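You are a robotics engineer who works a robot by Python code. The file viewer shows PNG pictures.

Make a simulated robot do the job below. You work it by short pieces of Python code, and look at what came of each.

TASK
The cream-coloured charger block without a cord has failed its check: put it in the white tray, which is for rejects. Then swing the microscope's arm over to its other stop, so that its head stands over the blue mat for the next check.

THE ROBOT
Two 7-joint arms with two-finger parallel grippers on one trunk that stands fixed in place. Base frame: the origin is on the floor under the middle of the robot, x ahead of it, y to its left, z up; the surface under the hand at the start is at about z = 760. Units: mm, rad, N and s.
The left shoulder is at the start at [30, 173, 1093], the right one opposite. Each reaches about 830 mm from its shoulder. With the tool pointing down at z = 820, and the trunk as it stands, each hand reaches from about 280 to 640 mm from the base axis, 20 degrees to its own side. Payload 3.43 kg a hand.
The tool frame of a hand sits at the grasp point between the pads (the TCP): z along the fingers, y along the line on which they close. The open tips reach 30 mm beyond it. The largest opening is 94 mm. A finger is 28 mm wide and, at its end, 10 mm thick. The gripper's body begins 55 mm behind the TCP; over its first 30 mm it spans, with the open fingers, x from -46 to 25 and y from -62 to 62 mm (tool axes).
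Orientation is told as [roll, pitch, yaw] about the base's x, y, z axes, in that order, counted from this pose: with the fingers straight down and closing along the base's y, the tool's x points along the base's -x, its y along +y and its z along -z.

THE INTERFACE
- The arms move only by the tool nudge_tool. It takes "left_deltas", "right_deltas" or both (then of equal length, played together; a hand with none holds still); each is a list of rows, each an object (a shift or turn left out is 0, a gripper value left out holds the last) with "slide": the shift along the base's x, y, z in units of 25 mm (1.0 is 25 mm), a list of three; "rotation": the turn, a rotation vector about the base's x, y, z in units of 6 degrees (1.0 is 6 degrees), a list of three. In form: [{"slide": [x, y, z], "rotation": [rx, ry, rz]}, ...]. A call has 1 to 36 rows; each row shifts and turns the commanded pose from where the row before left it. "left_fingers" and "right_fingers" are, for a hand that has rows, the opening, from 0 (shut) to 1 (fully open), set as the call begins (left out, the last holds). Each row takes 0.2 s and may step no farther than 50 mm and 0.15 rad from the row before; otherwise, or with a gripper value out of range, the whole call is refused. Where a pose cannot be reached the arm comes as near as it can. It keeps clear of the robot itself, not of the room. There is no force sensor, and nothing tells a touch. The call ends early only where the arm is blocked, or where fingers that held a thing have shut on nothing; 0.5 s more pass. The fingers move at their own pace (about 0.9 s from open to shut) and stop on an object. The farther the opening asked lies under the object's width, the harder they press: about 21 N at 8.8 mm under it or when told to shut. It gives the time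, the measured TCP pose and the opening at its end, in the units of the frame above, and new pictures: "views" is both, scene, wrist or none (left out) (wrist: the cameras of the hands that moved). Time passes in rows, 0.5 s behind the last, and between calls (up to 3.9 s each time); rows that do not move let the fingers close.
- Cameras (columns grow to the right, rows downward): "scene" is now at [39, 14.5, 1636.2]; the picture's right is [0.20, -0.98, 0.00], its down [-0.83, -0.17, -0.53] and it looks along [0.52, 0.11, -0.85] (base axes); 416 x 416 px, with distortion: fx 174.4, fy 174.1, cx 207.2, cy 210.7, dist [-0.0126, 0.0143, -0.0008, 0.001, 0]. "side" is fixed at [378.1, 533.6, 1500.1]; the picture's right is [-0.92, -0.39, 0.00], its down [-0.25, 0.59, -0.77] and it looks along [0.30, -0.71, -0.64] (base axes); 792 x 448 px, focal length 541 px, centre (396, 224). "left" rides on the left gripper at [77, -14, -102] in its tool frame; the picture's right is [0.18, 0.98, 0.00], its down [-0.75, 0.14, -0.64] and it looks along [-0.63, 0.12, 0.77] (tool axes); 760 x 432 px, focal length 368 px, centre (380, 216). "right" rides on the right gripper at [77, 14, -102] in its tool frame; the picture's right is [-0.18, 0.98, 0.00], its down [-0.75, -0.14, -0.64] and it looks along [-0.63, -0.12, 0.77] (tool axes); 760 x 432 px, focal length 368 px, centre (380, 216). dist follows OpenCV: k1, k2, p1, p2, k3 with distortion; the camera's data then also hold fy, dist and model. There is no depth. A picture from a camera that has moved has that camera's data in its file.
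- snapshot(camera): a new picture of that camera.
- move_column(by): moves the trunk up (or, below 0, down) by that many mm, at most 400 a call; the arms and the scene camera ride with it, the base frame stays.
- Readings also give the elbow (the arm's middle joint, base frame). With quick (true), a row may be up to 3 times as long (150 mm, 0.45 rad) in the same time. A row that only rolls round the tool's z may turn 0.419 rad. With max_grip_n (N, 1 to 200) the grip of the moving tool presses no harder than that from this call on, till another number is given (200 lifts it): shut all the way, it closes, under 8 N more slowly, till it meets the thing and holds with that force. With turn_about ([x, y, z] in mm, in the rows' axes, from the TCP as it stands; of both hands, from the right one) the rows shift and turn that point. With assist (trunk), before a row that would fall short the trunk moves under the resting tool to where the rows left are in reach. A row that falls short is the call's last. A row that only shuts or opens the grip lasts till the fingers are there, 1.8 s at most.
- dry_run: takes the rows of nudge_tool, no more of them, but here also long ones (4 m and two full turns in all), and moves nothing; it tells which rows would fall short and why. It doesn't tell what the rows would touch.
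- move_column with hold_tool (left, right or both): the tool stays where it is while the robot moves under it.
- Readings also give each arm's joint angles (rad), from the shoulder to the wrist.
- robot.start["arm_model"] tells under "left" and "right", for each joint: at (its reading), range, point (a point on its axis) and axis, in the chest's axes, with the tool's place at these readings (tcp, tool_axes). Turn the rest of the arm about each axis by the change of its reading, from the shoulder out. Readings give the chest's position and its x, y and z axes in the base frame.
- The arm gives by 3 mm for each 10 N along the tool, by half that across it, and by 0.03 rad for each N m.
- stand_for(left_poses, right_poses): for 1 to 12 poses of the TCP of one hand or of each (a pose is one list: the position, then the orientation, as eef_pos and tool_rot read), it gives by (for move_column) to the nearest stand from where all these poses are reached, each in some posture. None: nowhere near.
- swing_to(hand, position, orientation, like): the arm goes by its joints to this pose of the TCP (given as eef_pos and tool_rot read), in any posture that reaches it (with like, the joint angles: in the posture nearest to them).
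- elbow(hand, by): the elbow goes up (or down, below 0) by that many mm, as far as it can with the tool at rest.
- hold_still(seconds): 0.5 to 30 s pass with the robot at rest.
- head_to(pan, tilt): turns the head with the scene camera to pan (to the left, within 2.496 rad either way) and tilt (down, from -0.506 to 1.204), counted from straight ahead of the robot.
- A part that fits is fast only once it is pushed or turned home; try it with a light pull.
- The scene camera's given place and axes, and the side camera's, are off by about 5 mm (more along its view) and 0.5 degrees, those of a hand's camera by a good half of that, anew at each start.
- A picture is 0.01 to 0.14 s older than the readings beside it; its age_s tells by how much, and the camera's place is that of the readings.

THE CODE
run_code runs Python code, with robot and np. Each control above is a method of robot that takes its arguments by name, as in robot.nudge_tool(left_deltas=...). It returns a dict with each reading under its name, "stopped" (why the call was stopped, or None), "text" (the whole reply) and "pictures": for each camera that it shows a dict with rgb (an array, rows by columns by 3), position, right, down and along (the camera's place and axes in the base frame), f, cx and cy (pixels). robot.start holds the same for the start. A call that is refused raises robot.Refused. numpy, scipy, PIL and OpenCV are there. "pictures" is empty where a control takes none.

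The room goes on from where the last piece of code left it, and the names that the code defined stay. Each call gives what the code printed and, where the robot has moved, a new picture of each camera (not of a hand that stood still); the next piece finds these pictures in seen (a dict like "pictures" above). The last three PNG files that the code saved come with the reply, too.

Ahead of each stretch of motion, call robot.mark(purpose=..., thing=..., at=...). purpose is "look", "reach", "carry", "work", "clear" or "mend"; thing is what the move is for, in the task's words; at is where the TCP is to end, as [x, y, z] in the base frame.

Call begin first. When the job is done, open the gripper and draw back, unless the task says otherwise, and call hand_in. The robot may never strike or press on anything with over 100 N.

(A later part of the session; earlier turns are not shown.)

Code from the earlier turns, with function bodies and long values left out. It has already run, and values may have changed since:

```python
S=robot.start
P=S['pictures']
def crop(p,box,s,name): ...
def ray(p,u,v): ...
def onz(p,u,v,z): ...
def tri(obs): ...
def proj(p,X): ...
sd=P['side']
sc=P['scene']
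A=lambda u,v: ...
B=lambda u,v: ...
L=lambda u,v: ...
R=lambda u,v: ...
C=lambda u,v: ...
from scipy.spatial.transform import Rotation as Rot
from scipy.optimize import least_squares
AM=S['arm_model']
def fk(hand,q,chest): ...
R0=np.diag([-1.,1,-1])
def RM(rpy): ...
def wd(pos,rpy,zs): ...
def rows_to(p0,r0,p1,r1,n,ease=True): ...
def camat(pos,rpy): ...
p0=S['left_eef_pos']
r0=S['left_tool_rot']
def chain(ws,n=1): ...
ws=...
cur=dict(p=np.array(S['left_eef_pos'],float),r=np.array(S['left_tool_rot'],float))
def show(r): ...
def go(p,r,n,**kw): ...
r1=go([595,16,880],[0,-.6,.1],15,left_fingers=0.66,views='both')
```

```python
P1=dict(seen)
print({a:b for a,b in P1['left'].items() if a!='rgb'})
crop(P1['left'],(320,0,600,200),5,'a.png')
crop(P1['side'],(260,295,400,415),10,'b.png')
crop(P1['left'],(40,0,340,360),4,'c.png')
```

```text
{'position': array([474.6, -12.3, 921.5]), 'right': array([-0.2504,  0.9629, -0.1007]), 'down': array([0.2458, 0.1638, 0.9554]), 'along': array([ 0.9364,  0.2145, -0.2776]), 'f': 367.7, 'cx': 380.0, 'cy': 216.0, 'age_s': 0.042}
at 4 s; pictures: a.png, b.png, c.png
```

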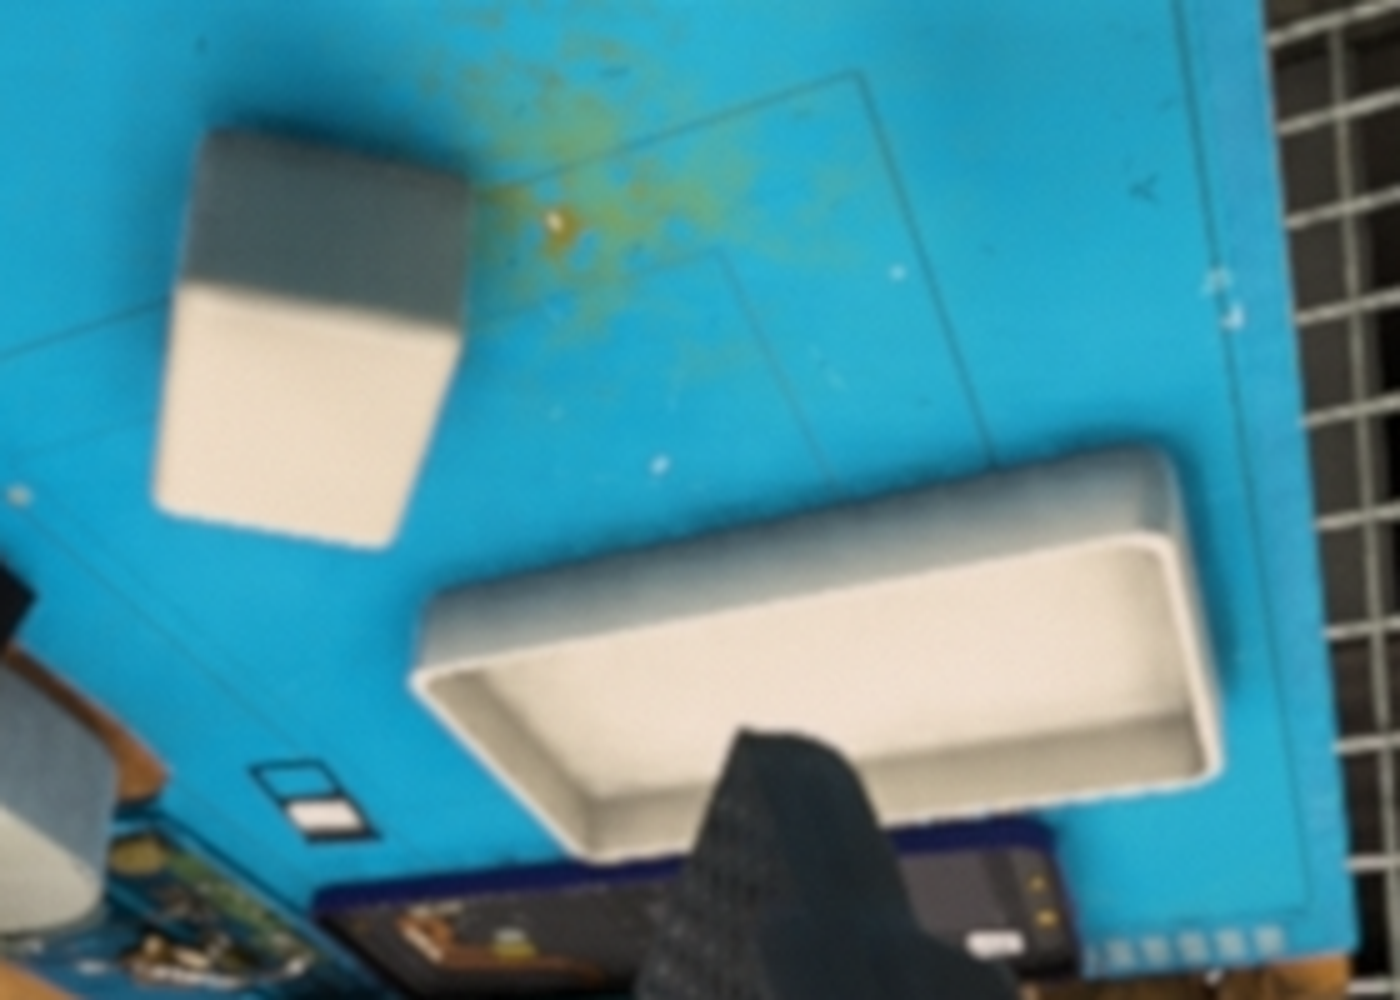

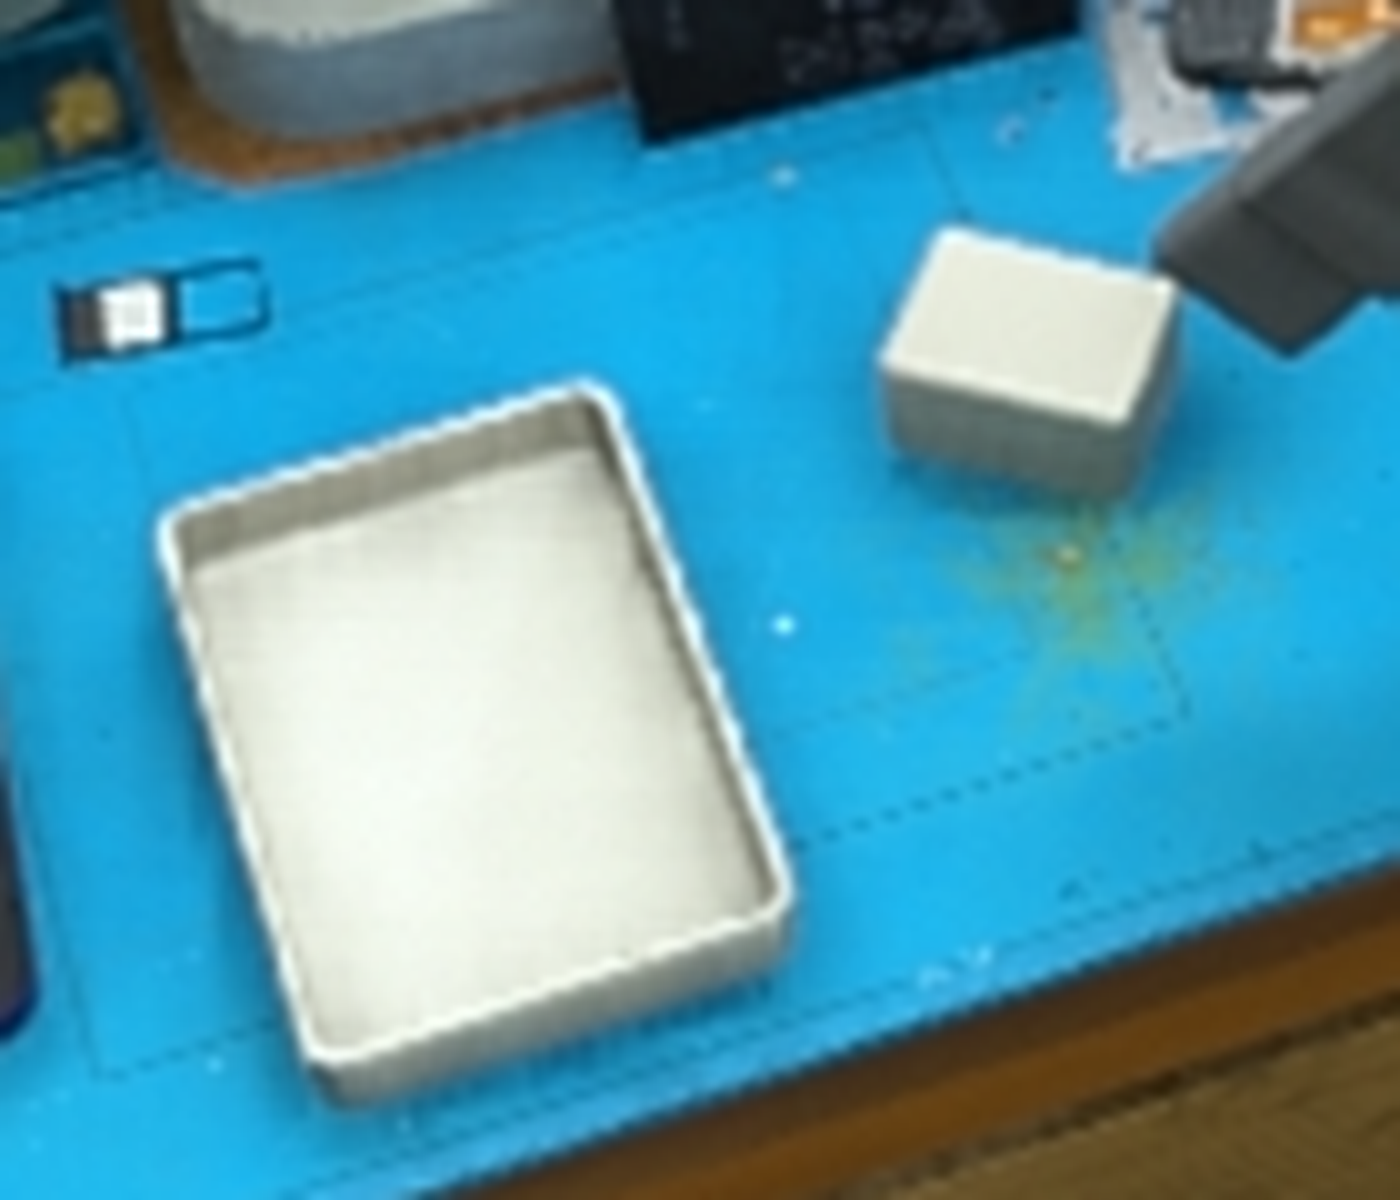

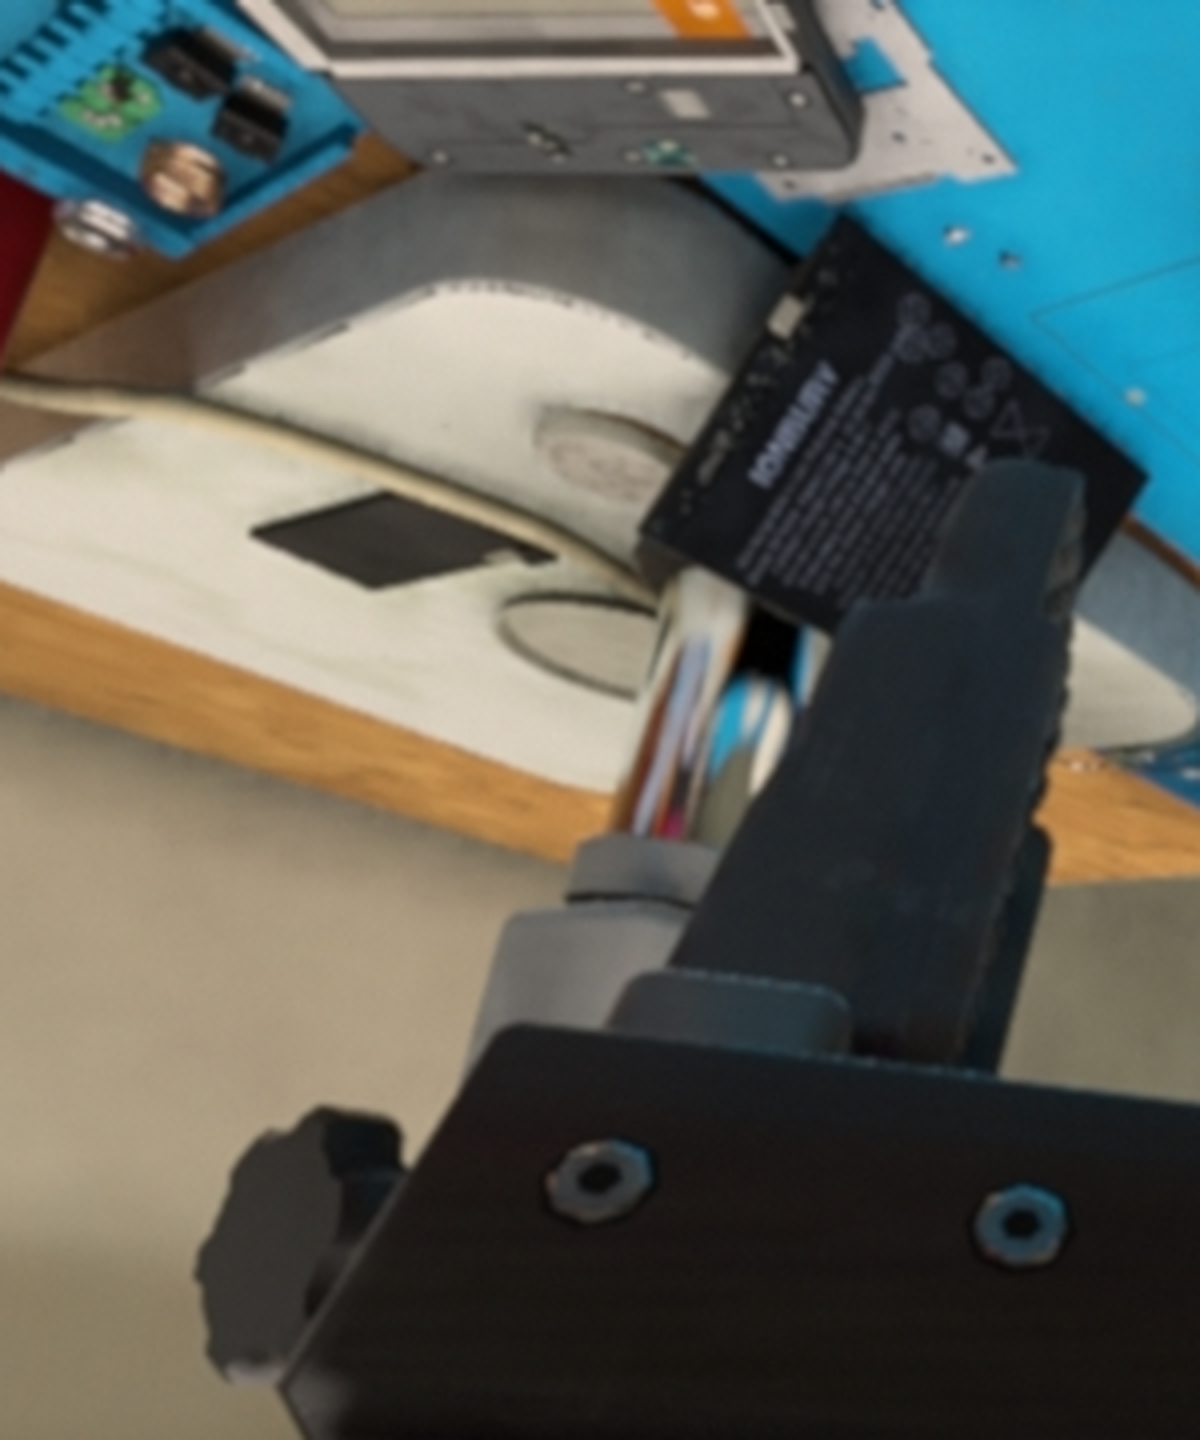

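```python
L1=lambda u,v:(P1['left'],320+u/5,v/5)
L1c=lambda u,v:(P1['left'],40+u/4,v/4)
S1=lambda u,v:(sd,260+u/10,295+v/10)
pts1=dict(b_fr=[L1(152,510),S1(943,225)],b_fl=[L1(393,553),S1(877,365)],b_nl=[L1(465,333),S1(1125,425)],b_nr=[L1(175,280),S1(1180,283)],b_nl_bot=[L1(472,180),S1(1127,503)],
spot=[L1(659,465),S1(783,624),L(677,450)],stain=[L1(555,220),S1(1068,553)],screw=[L1(18,495),S1(783,176)],sim=[L1(323,816),S1(133,315),L(637,678)],linec=[L1(858,70),S1(1190,712),R(903,142),L(660,303)],
t4=[L1(1215,772),S1(320,1058),L(915,545),R(1210,325)],t3=[L1(1163,540),S1(785,900),L(815,428),R(1105,227)],t2=[L1(415,682),S1(598,387),L(621,547)],t1=[L1(592,860),S1(165,522),L(732,650)],
matc=[C(413,892),L(1105,688),R(1395,440),L1(1358,950)],qr=[A(317,1200),L(958,716),R(1191,519),L1(995,942)],batt=[S1(645,147),L1c(1148,478)],plate=[S1(1122,170),L1c(1016,170)],cop=[A(950,626),L(88,440),R(245,489),L1c(182,180)])
for k,v in pts1.items(): print(k,tri(v))
for k in ('spot','sim','linec','t4','t3','t2','t1'): print(k,'no side',tri([o for o in pts1[k] if o[0] is not sd]))
# finger tips as the hand camera should see them
Rm=RM(r1['left_tool_rot']);p=np.array(r1['left_eef_pos'])
for s in (-1,1):
    for x in (-14,0,14): print(s,x,proj(P1['left'],p+Rm@[x,s*31,30]).round(),proj(sd,p+Rm@[x,s*31,30]).round(1))
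```

```text
b_fr (array([676.5,   7.9, 791.1]), [0.7, 0.7])
b_fl (array([673.5,  38.7, 790.9]), [0.9, 0.9])
b_nl (array([631.1,  33.6, 790.5]), [1.1, 1.1])
b_nr (array([634.9,   3. , 790.4]), [1.0, 1.0])
b_nl_bot (array([631.8,  33.3, 769.9]), [1.6, 1.6])
spot (array([675. ,  76.2, 767.1]), [1.9, 2.0, 2.1])
stain (array([637.2,  44.7, 767.3]), [1.3, 1.3])
screw (array([716.9,  -8. , 768. ]), [0.5, 0.5])
sim (array([806.1,  63.8, 768. ]), [1.2, 1.0, 1.7])
linec (array([607.8,  66.8, 768.4]), [2.3, 3.3, 2.1, 2.2])
t4 (array([695.7, 181.1, 781.6]), [1.8, 1.1, 0.4, 1.5])
t3 (array([644.9, 131.7, 783.3]), [2.5, 2.2, 1.8, 1.8])
t2 (array([717.9,  56.8, 783.4]), [1.9, 1.3, 2.3])
t1 (array([769.1, 107.4, 782.3]), [1.5, 0.7, 1.6])
matc (array([776.3, 283.1, 765.8]), [0.8, 0.7, 2.1, 1.4])
qr (array([804.5, 216.5, 767.1]), [1.2, 1.2, 1.5, 2.0])
batt (array([741.2,  -2.5, 770.3]), [0.3, 0.3])
plate (array([661.6, -30.6, 770.8]), [0.8, 0.8])
cop (array([ 712.4, -160.5,  772. ]), [2.2, 2.1, 2.6, 0.8])
spot no side (array([679.5,  76.9, 763.7]), [0.9, 0.9])
sim no side (array([810.3,  64.2, 765.5]), [0.8, 0.8])
linec no side (array([611.4,  67.9, 765. ]), [1.7, 1.7, 0.5])
t4 no side (array([696.7, 181.5, 781.1]), [1.5, 0.2, 1.6])
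t3 no side (array([647.7, 133.3, 780.7]), [1.8, 1.2, 1.6])
t2 no side (array([722.3,  57.3, 780.2]), [1.5, 1.5])
t1 no side (array([771.4, 107.9, 780.9]), [1.3, 1.3])
-1 -14 [300. 172.] [386.7 287.2]
-1 0 [302. 143.] [393.6 292.1]
-1 14 [304. 110.] [400.4 297. ]
1 -14 [440. 193.] [374.3 315.6]
1 0 [450. 167.] [381.6 320.8]
1 14 [460. 137.] [388.9 325.8]
at 4 s; pictures: none, as the robot has not moved
```

```python
cur['p']=np.array(r1['left_eef_pos'],float)
robot.mark(purpose='reach',thing='cream-coloured charger block',at=[647,19,804])
r2=go([647,19,804],[0,-.6,.113],7,views='both')
P2=r2['pictures']
crop(P2['side'],(280,260,480,400),6,'a.png')
crop(P2['left'],(200,60,600,320),3,'b.png')
```

```text
None [('time_s', 5.3), ('left_eef_pos', [647.9, 23.2, 805.5]), ('left_tool_rot', [0.004, -0.597, 0.111]), ('left_gripper_width', 62.1), ('left_joint angles', [-0.445, 1.323, -0.379, 1.257, -0.963, 0.258, 1.333]), ('left_elbow', [328.1, 70.9, 1180.8]), ('chest position', [1.2, -0.5, 1091.8])]
Traceback (most recent call last):
  File "code10", line 6, in <module>
    crop(P2['side'],(280,260,480,400),6,'a.png')
         ~~^^^^^^^^
KeyError: 'side'
at 5 s; pictures: scene, left, side
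```

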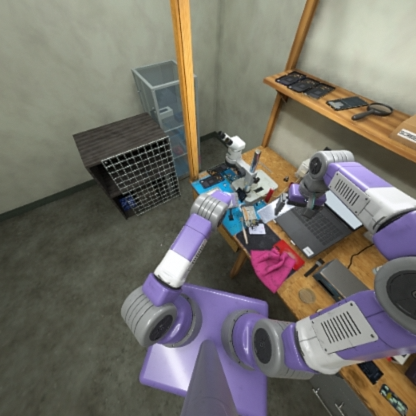

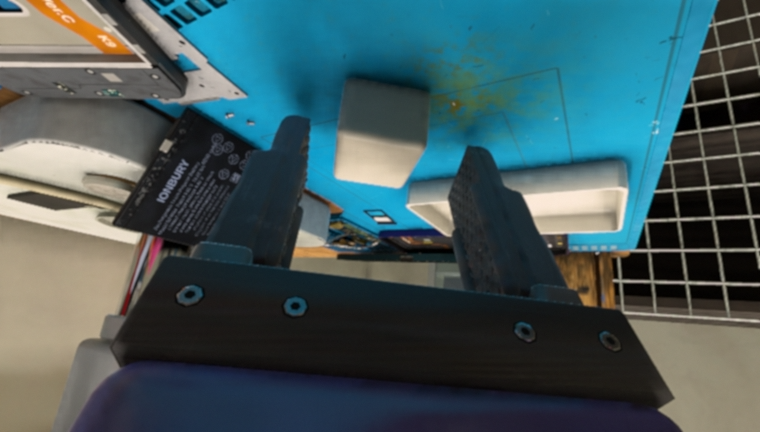

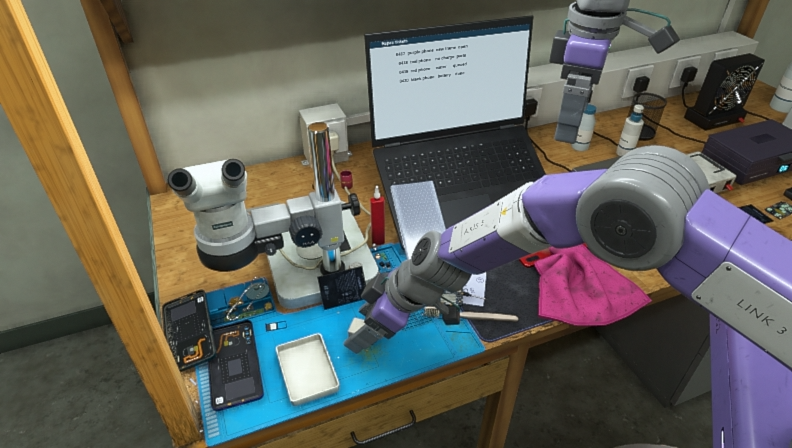

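```python
P2=dict(seen)
cur['p']=np.array([648,21.3,804.3])
r3=go([648,19.3,803.3],[0,-.6,.113],5,left_fingers=0.0,max_grip_n=15)
def snap(c): return robot.snapshot(camera=c)['pictures'][c]
crop(snap('side'),(280,260,480,400),6,'a.png')
```

```text
None [('time_s', 7.8), ('left_eef_pos', [648.2, 20.4, 806.4]), ('left_tool_rot', [0.006, -0.599, 0.109]), ('left_gripper_width', 31.1), ('left_joint angles', [-0.45, 1.326, -0.382, 1.255, -0.963, 0.258, 1.337]), ('left_elbow', [322.9, 67.9, 1181.0]), ('chest position', [0.9, -0.3, 1091.8])]
at 8 s; pictures: scene, left, side, a.png
```

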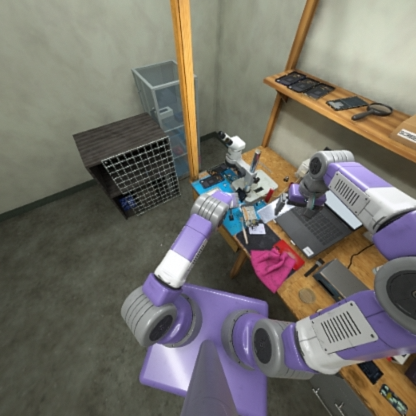

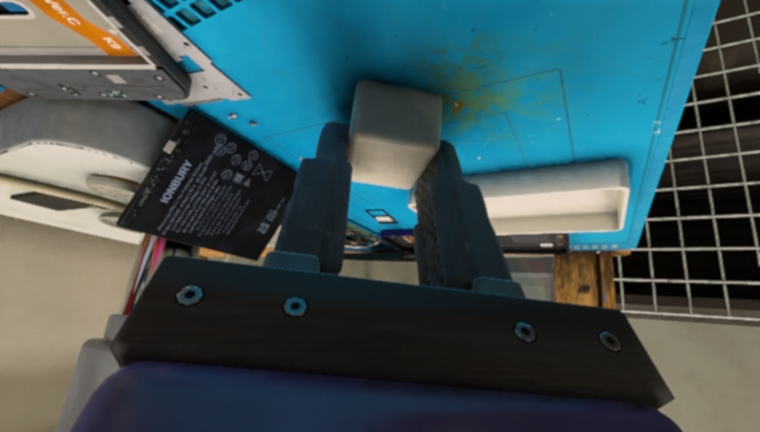

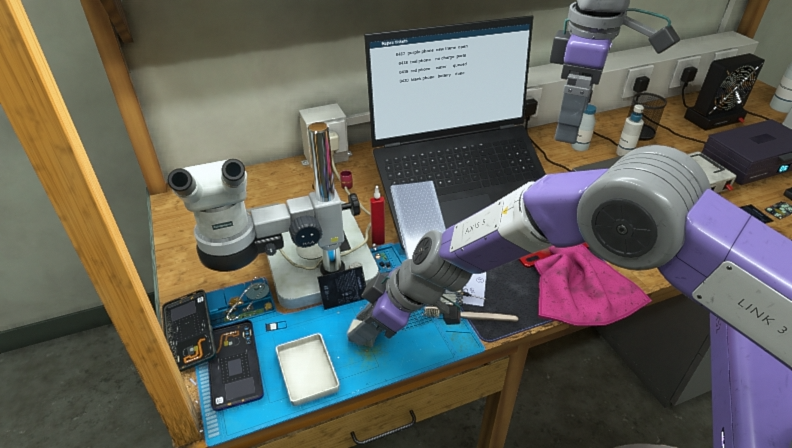

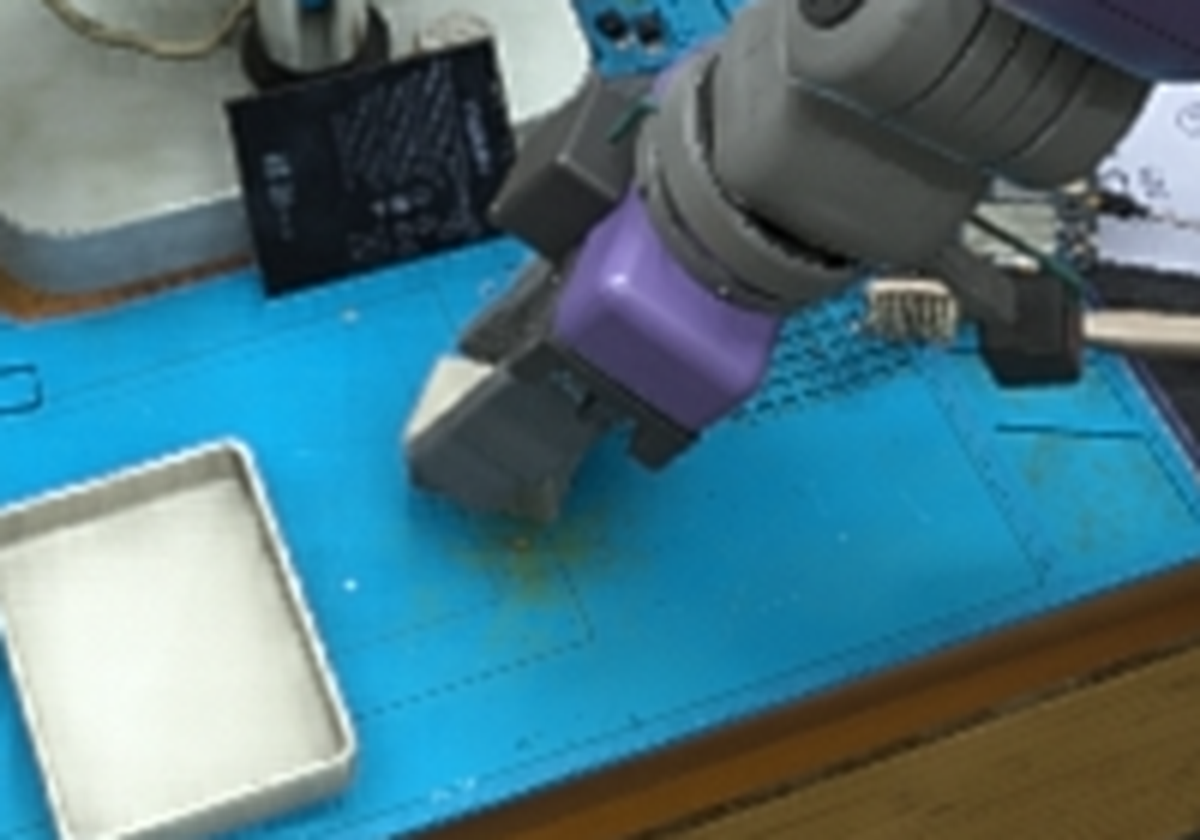

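```python
from scipy.interpolate import PchipInterpolator
def pose_rows(poses):
    out=[]
    for a,b in zip(poses[:-1],poses[1:]): out+=rows_to(a[:3],a[3:],b[:3],b[3:],1,False)
    return out
def spline(ws,ts):
    W=np.array([list(cur['p'])+list(cur['r'])]+ws,float)
    return PchipInterpolator([0]+ts,W,axis=0)(np.arange(ts[-1]+1))
def play(poses,**kw):
    res=robot.nudge_tool(left_deltas=pose_rows(poses),**kw)
    cur['p']=np.array(poses[-1][:3]);cur['r']=np.array(poses[-1][3:]);show(res);return res
ps=spline([[651,26,838,0,-.6,.14],[684,82,846,0,-.6,.4],[702,115,832,0,-.6,.55]],[3,7,10])
d=robot.dry_run(left_deltas=pose_rows(np.vstack([ps,[702,115,806,0,-.6,.55]])))['text'];print(d)
if 'every row' in d:
    robot.mark(purpose='carry',thing='cream-coloured charger block',at=[702,115,806])
    r4=play(ps)
    crop(snap('side'),(240,260,440,420),6,'a.png')
```

```text
every row is in reach
None [('time_s', 10.2), ('left_eef_pos', [703.5, 116.7, 829.9]), ('left_tool_rot', [0.001, -0.598, 0.551]), ('left_gripper_width', 31.1), ('left_joint angles', [-0.251, 1.389, -0.286, 0.864, -0.798, 0.648, 1.302]), ('left_elbow', [345.8, 117.3, 1139.2]), ('chest position', [1.3, -0.4, 1092.2])]
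at 10 s; pictures: scene, left, side, a.png
```

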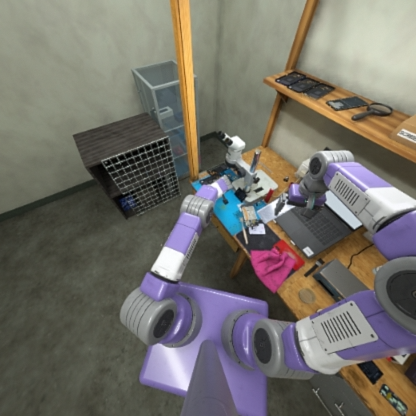

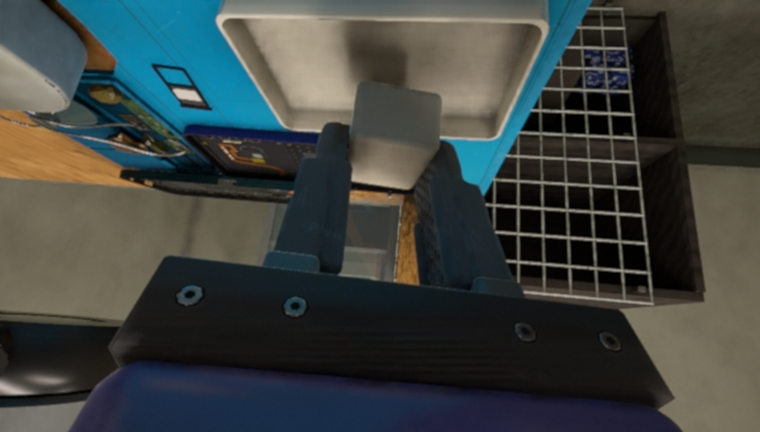

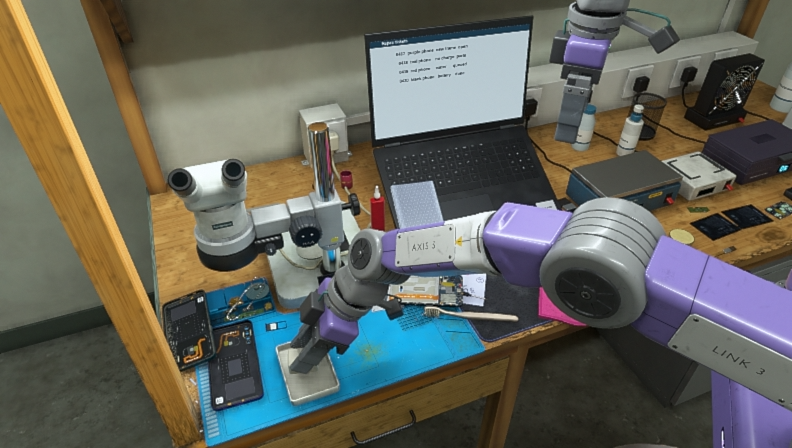

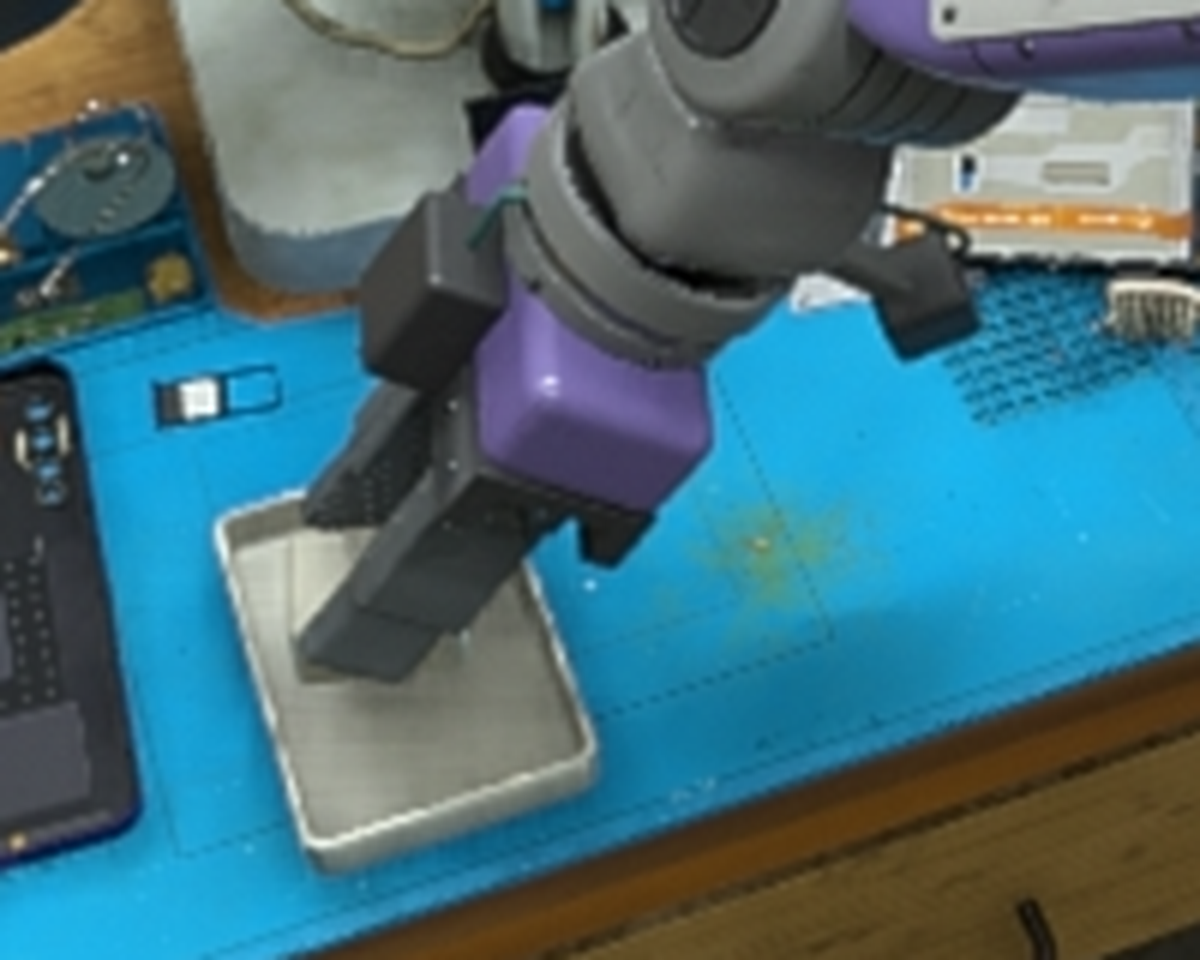

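```python
P4=dict(seen)
for u,v in [(219,17),(547,25),(497,139),(285,129)]: print(onz(P4['left'],u,v,782.5).round(1))
r5=go([701.5,114.5,805.5],[0,-.6,.55],5)
crop(snap('side'),(240,260,440,420),6,'a.png')
```

```text
[719.7  57.3 782.5]
[647.4 130.3 782.5]
[696.  180.  782.5]
[771.3 106.4 782.5]
None [('time_s', 11.6), ('left_eef_pos', [702.0, 115.5, 808.8]), ('left_tool_rot', [0.001, -0.603, 0.548]), ('left_gripper_width', 31.1), ('left_joint angles', [-0.239, 1.452, -0.295, 0.81, -0.798, 0.639, 1.311]), ('left_elbow', [346.4, 112.8, 1120.3]), ('chest position', [-1.4, -0.4, 1093.8])]
at 12 s; pictures: scene, left, side, a.png
```

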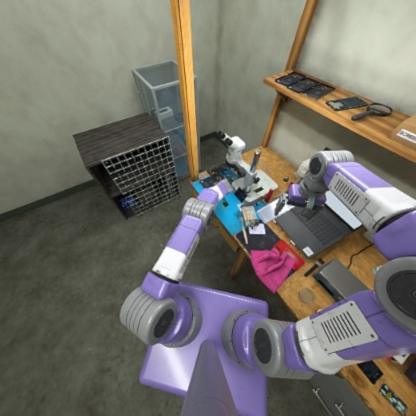

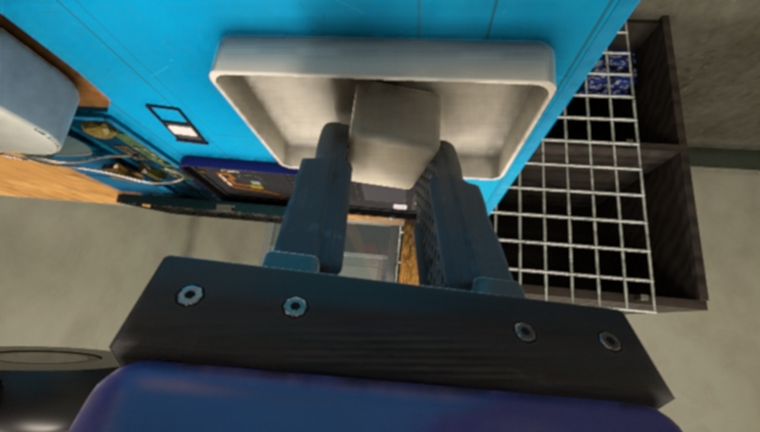

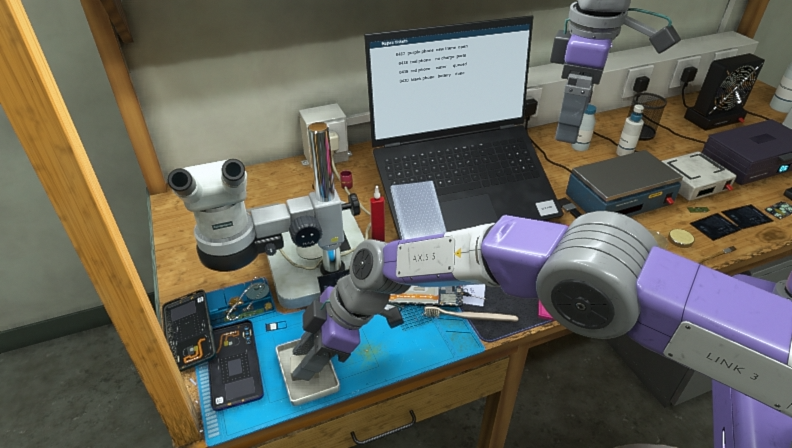

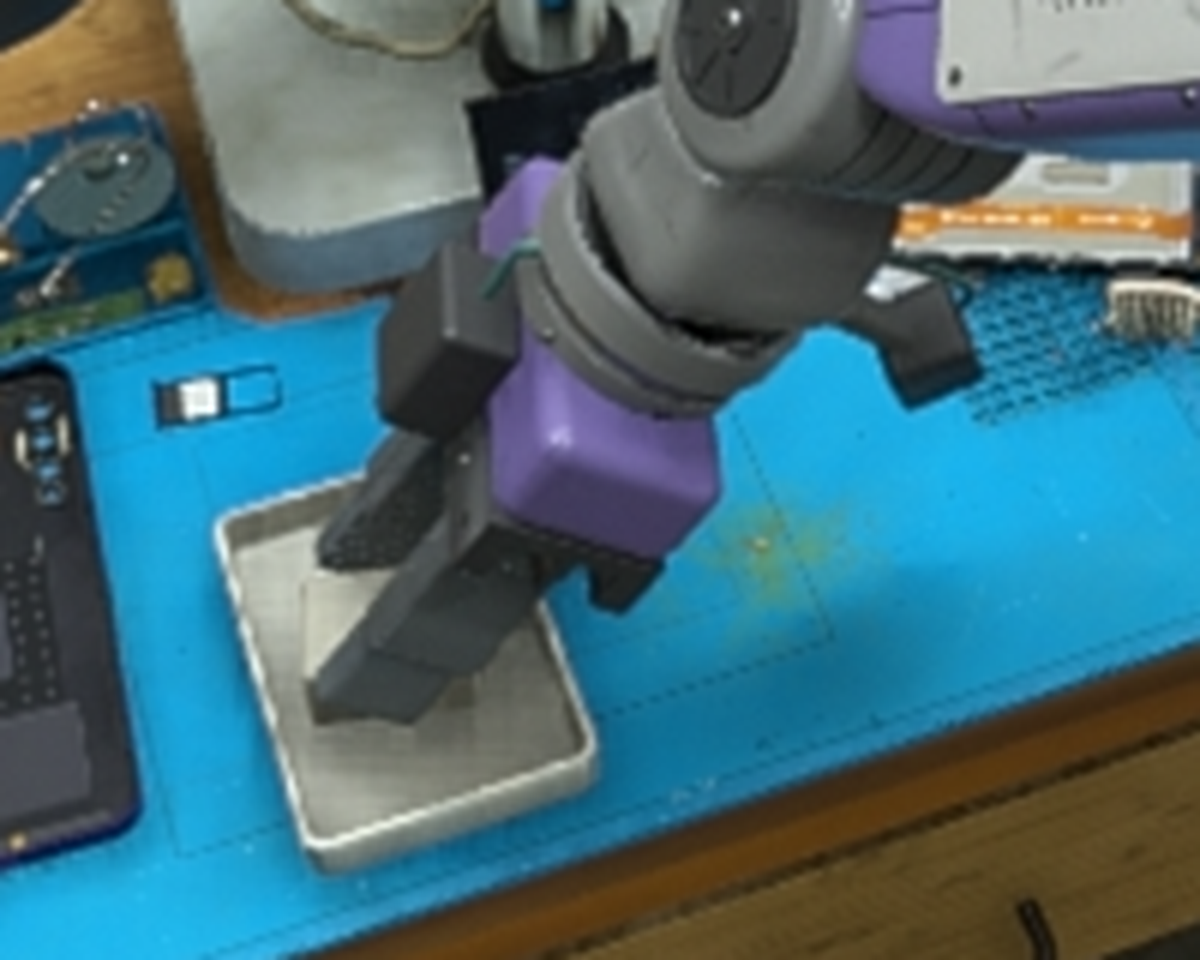

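```python
robot.mark(purpose='clear',thing='cream-coloured charger block',at=[690,112,865])
p0_=list(cur['p'])+list(cur['r'])
ps=spline([[701.5,114.5,807,0,-.6,.55],[690,112,865,0,-.65,.5]],[3,7])
r6=play(ps,left_fingers=0.5)
crop(snap('side'),(240,260,440,420),6,'a.png')
```

```text
None [('time_s', 14.0), ('left_eef_pos', [690.7, 112.0, 862.7]), ('left_tool_rot', [0.003, -0.652, 0.502]), ('left_gripper_width', 47.2), ('left_joint angles', [-0.349, 1.271, -0.377, 1.075, -0.846, 0.543, 1.388]), ('left_elbow', [331.9, 103.7, 1188.7]), ('chest position', [0.0, 0.2, 1093.5])]
at 14 s; pictures: scene, left, side, a.png
```

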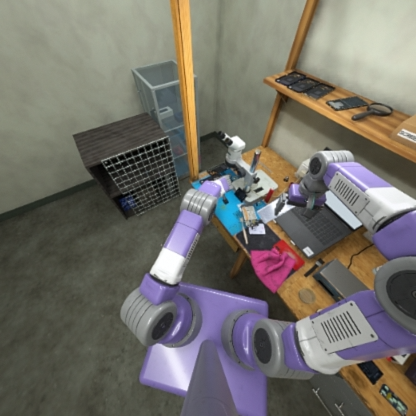

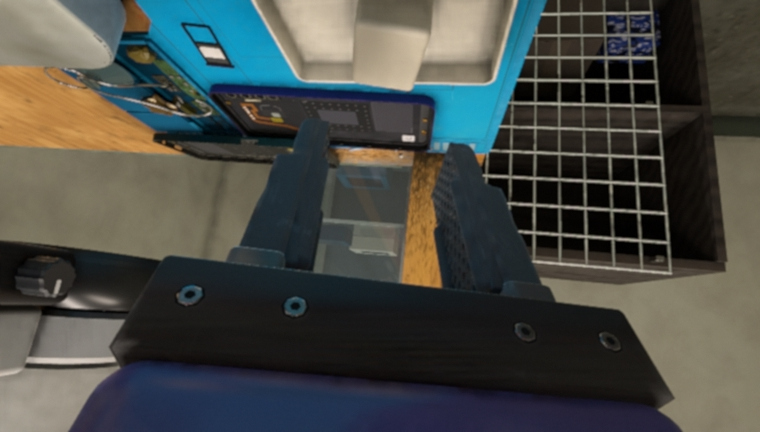

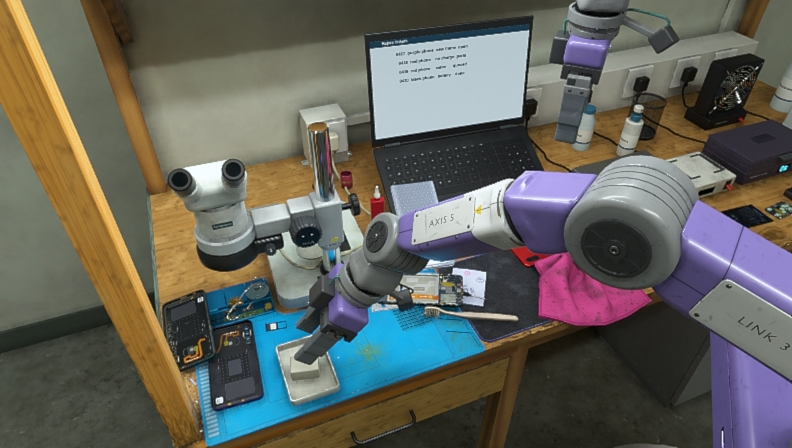

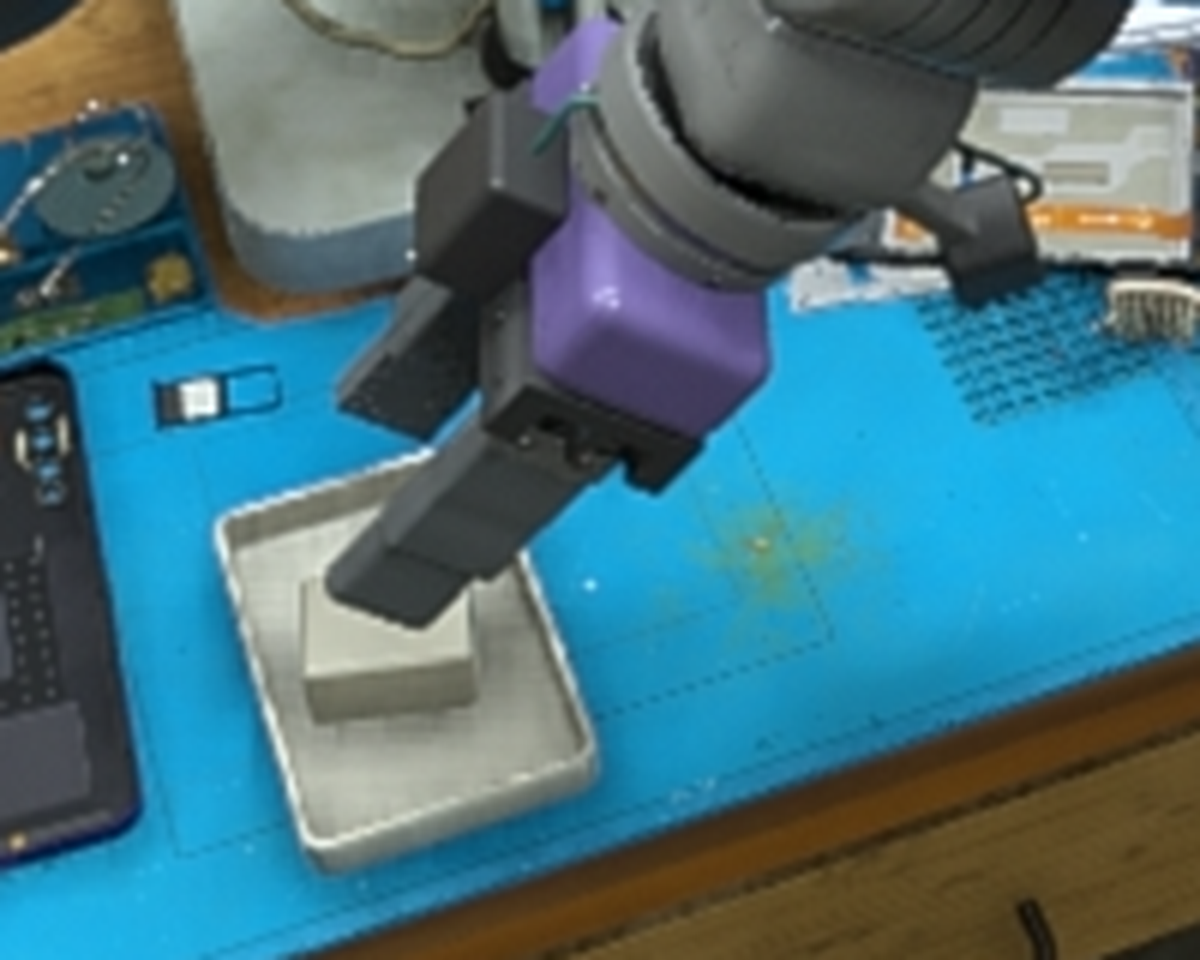

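```python
P6=dict(seen)
crop(P6['left'],(0,220,180,432),5,'a.png')
# correct the scene camera's turn with known points
B2=lambda u,v:(210+u/12,125+v/12)
kn=[([654,20.8,790.7],B2(222,930)),([806,63.8,768],B2(180,718)),([707.5,119,778],(170+308/7,110+592/7)),([761,-76,1093],B2(575,315))]
def mod(p,x):
    T=Rot.from_rotvec(x[:3]).as_matrix();q=dict(p)
    for k in ('right','down','along'): q[k]=T@p[k]
    q['position']=p['position']+x[3:6];return q
f=lambda x:np.concatenate([np.concatenate([proj(mod(sc,x),X)-uv for X,uv in kn])/0.4,x[:3]/0.009,x[3:]/5])
s=least_squares(f,np.zeros(6));print(s.x,s.fun.round(1));sc2=mod(sc,s.x)
A6=lambda u,v:(sd,160+u/6,110+v/6)
print('eyeR',tri([A6(441,357),(sc2,*B2(203,180))]))
print('eyeL',tri([A6(120,418),(sc2,*B2(122,95))]))
print('dimmer',tri([A6(663,842),(P6['left'],59,279)]))
print('clampknob',tri([A6(1170,565),L1c(300,1240)]))
```

```text
[ 8.86367059e-03 -1.32397213e-02  1.69282440e-03  2.40794512e+00
  1.41037904e+00  3.49830422e+00] [-0.   0.1 -0.2  0.3 -0.3 -0.7  0.3 -0.1  1.  -1.5  0.2  0.5  0.3  0.7]
eyeR (array([ 797.5,   80. , 1105.6]), [0.7, 0.7])
eyeL (array([ 849.2,  122.5, 1103.9]), [1.6, 1.6])
dimmer (array([813.9,  23.6, 905.2]), [2.8, 2.8])
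clampknob (array([ 726.2, -108. ,  931.7]), [2.9, 2.9])
at 14 s; pictures: a.png
```

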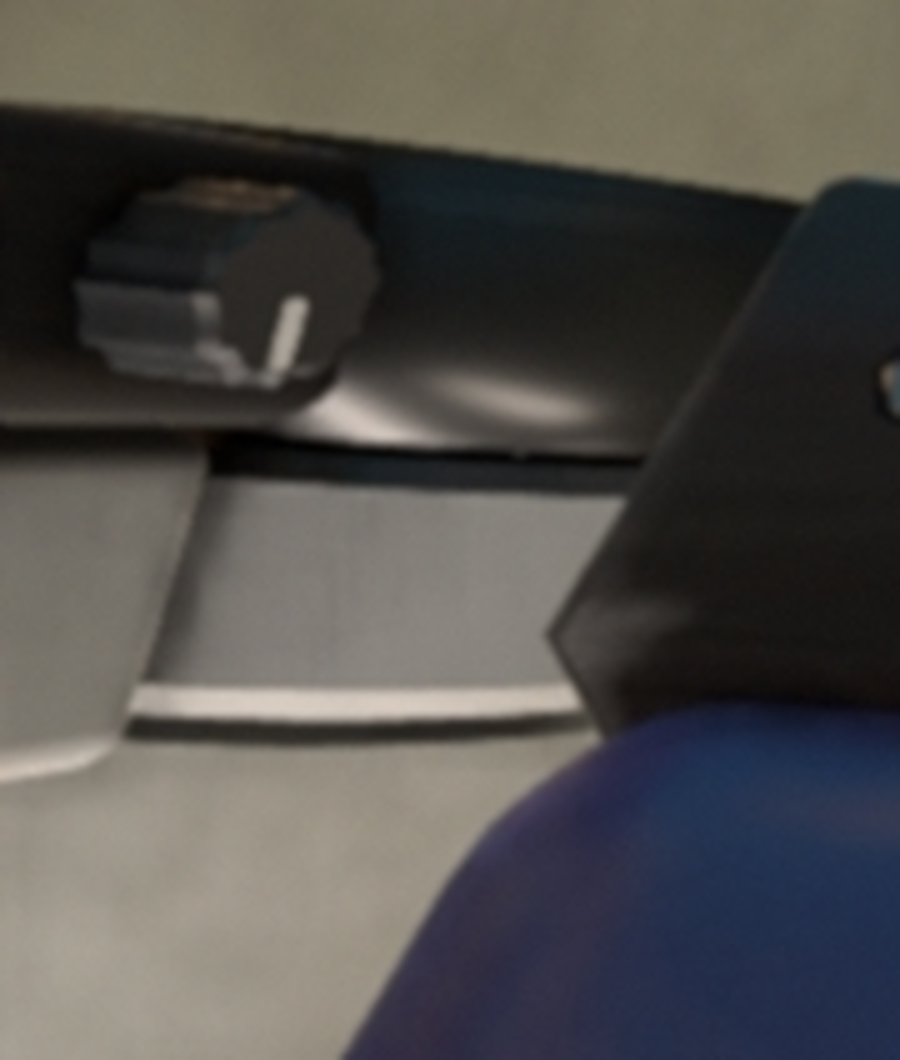

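```python
post=np.array([762.,-76,0]);th0=np.radians(39.5)
def mic(r,lat,z,th=None):
    th=th0 if th is None else th
    return post+np.array([r*np.cos(th)-lat*np.sin(th),r*np.sin(th)+lat*np.cos(th),z])
ax=(mic(0,1,1)-post)/np.sqrt(2)
def toolR(yaw,el=0):
    z=np.array([np.cos(yaw)*np.cos(el),np.sin(yaw)*np.cos(el),np.sin(el)]);y=np.cross(ax,z);y/=np.linalg.norm(y)
    return np.column_stack([np.cross(y,z),y,z])
def ik(hand,p,Rm,q0,chest,w=0.5):
    lo,hi=np.array(AM[hand]['range']).T
    def f(q):
        a,b,_=fk(hand,q,chest)
        return np.concatenate([a-p,300*Rot.from_matrix(b@Rm.T).as_rotvec(),w*(q-q0)*[3,1,6,1,1,1,1]])
    s=least_squares(f,np.clip(q0,lo+.01,hi-.01),bounds=(lo,hi));return s.x,np.abs(s.fun[:6]).max()
def mrows(poses):
    return [{'slide':((b[0]-a[0])/25).tolist(),'rotation':(np.degrees(Rot.from_matrix(b[1]@a[1].T).as_rotvec())/6).tolist()} for a,b in zip(poses[:-1],poses[1:])]
def swung(pose,deg):
    T=Rot.from_euler('z',deg,degrees=True).as_matrix();return (post+T@(pose[0]-post),T@pose[1])
chest=np.array([1.2,-0.4,1092])
G=mic(127.5,62,1071);Rg=toolR(np.radians(-35));pg=G-16*Rg[:,2];pre=pg-90*Rg[:,2]
print(G,pg,pre,Rg.round(2))
qn=np.array(r6['left_joint angles'])
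q0=qn.copy();q0[5]=-0.8
qpre,e=ik('left',pre,Rg,q0,chest);print(qpre.round(2),e)
for t in np.linspace(0,1,7):
    a,b,pp=fk('left',qn+(qpre-qn)*t,chest);print(a.round(),b[:,2].round(2),pp[3].round())
q=qpre
for d in range(0,101,10):
    q,e=ik('left',*swung((pg,Rg),d),q,chest);_,_,pp=fk('left',q,chest);print(d,q.round(2),round(e,1),pp[3].round(),pp[5].round())
now=(cur['p'],RM(cur['r']))
way=[now]+[fk('left',qn+(qpre-qn)*t,chest)[:2] for t in np.linspace(0,1,13)[1:]]+[(pg,Rg)]+[swung((pg,Rg),d) for d in range(5,101,5)]
lr=mrows(way)
rr=[{'slide':[-110/25/12,-140/25/12,0]} if i<12 else {'slide':[0,0,0]} for i in range(len(lr))]
print(len(lr),robot.dry_run(left_deltas=lr)['text'])
print(robot.dry_run(left_deltas=lr,right_deltas=rr)['text'])
```

```text
[ 820.94528472   52.94069726 1071.        ] [ 807.83885202   62.11792024 1071.        ] [ 734.11516803  113.73979951 1071.        ] [[-0.15  0.55  0.82]
 [-0.21  0.79 -0.57]
 [-0.97 -0.26  0.  ]]
[-0.12  0.99 -0.41  1.29 -0.93 -0.96  0.91] 0.0008528863126286979
[692. 112. 864.] [ 0.53  0.29 -0.8 ] [ 334.  104. 1185.]
[720. 108. 882.] [ 0.66  0.12 -0.75] [ 335.  121. 1194.]
[740. 103. 908.] [ 0.76 -0.04 -0.65] [ 334.  139. 1203.]
[753. 101. 942.] [ 0.83 -0.2  -0.52] [ 332.  156. 1212.]
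[756. 101. 982.] [ 0.86 -0.35 -0.37] [ 329.  172. 1221.]
[ 750.  105. 1026.] [ 0.86 -0.47 -0.19] [ 324.  189. 1230.]
[ 734.  114. 1071.] [ 0.82 -0.57 -0.  ] [ 319.  205. 1238.]
0 [-0.11  1.3  -0.42  0.67 -1.05 -0.73  1.24] 0.0 [ 351.  173. 1149.] [ 640.  180. 1071.]
10 [-0.22  1.13 -0.41  1.09 -0.64 -0.72  0.79] 0.0 [ 333.  161. 1211.] [ 597.  155. 1071.]
20 [-0.31  1.04 -0.4   1.33 -0.25 -0.75  0.44] 0.0 [ 316.  146. 1244.] [ 560.  123. 1071.]
30 [-0.41  1.   -0.39  1.48  0.12 -0.82  0.16] 0.0 [ 303.  127. 1264.] [ 528.   84. 1071.]
40 [-0.5   1.   -0.38  1.56  0.46 -0.92 -0.05] 0.0 [ 292.  104. 1273.] [ 504.   41. 1071.]
50 [-0.59  1.03 -0.37  1.56  0.77 -1.02 -0.22] 0.0 [ 283.   77. 1274.] [ 488.   -5. 1071.]
60 [-0.66  1.09 -0.35  1.5   1.05 -1.14 -0.37] 0.0 [ 276.   49. 1265.] [ 480.  -54. 1071.]
70 [-0.72  1.17 -0.34  1.36  1.3  -1.26 -0.52] 0.0 [ 272.   21. 1248.] [ 480. -103. 1071.]
80 [-0.75  1.29 -0.34  1.13  1.51 -1.41 -0.67] 0.0 [ 272.   -5. 1217.] [ 489. -152. 1071.]
90 [-0.74  1.48 -0.33  0.75  1.65 -1.6  -0.89] 0.0 [ 278.  -26. 1161.] [ 506. -198. 1071.]
100 [-0.69  1.72 -0.34  0.23  1.68 -1.78 -1.16] 13.4 [ 281.  -34. 1082.] [ 511. -226. 1072.]
33 left hand would fall short: row 32, 33 (row 32: the arm is stretched; short by 6.0 mm and 0.052 rad; no clear posture reaches the last pose from here; it does with the tool turned by [0.122, -0.052, -0.506] rad about the base axes; with assist the robot looks for a place from which the rows are in reach)
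left hand would fall short: row 33 (row 33: the arm is stretched; short by 15.0 mm and 0.105 rad; no clear posture reaches the last pose from here; it does with the tool turned by [0.122, -0.052, -0.506] rad about the base axes; with assist the robot looks for a place from which the rows are in reach)
at 14 s; pictures: scene, side
```

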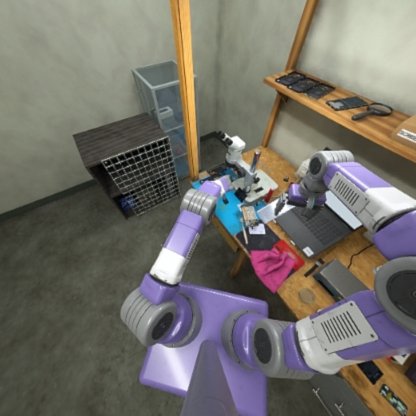

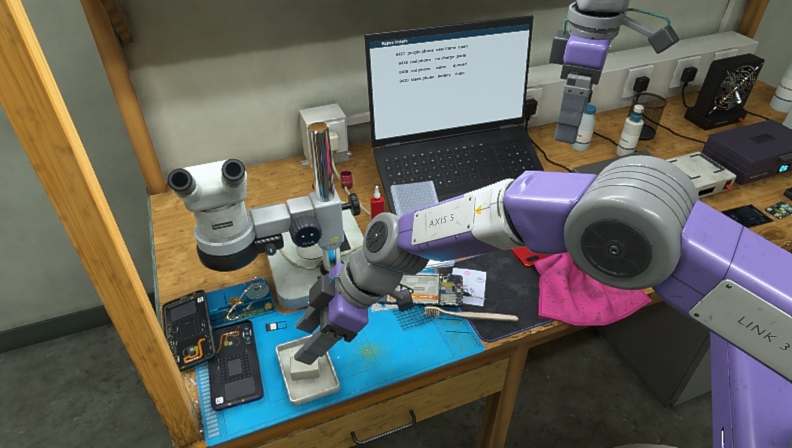

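```python
n=13;t=np.linspace(0,1,n+1);s_=0.5*t+0.5*(3*t**2-2*t**3)
way=[now]+[fk('left',qn+(qpre-qn)*u,chest)[:2] for u in s_[1:]]
lr=mrows(way)
print(max(np.linalg.norm(r['rotation'])*np.radians(6) for r in lr))
while max(np.linalg.norm(r['rotation'])*np.radians(6) for r in lr)>0.145:
    n+=1;t=np.linspace(0,1,n+1);s_=0.5*t+0.5*(3*t**2-2*t**3)
    way=[now]+[fk('left',qn+(qpre-qn)*u,chest)[:2] for u in s_[1:]];lr=mrows(way)
rr=[{'slide':[-110/25*d,-140/25*d,0]} for d in np.diff(s_)]
d=robot.dry_run(left_deltas=lr,right_deltas=rr)['text'];print(n,d)
if 'every row' in d:
    robot.mark(purpose='reach',thing="microscope's arm",at=pre.round().tolist())
    r7=robot.nudge_tool(left_deltas=lr,right_deltas=rr);show(r7);now=way[-1];print(r7['right_eef_pos'])
```

```text
0.13011277677297206
13 every row is in reach
None [('time_s', 17.0), ('left_eef_pos', [731.2, 113.7, 1070.5]), ('left_tool_rot', [-1.577, -1.311, 0.968]), ('left_gripper_width', 47.2), ('left_joint angles', [-0.188, 1.028, -0.543, 1.293, -0.862, -1.021, 0.955]), ('left_elbow', [321.3, 186.9, 1236.6]), ('chest position', [-0.2, 0.2, 1093.9])]
[309.6, -349.5, 1134.8]
at 17 s; pictures: scene, right, left, side
```

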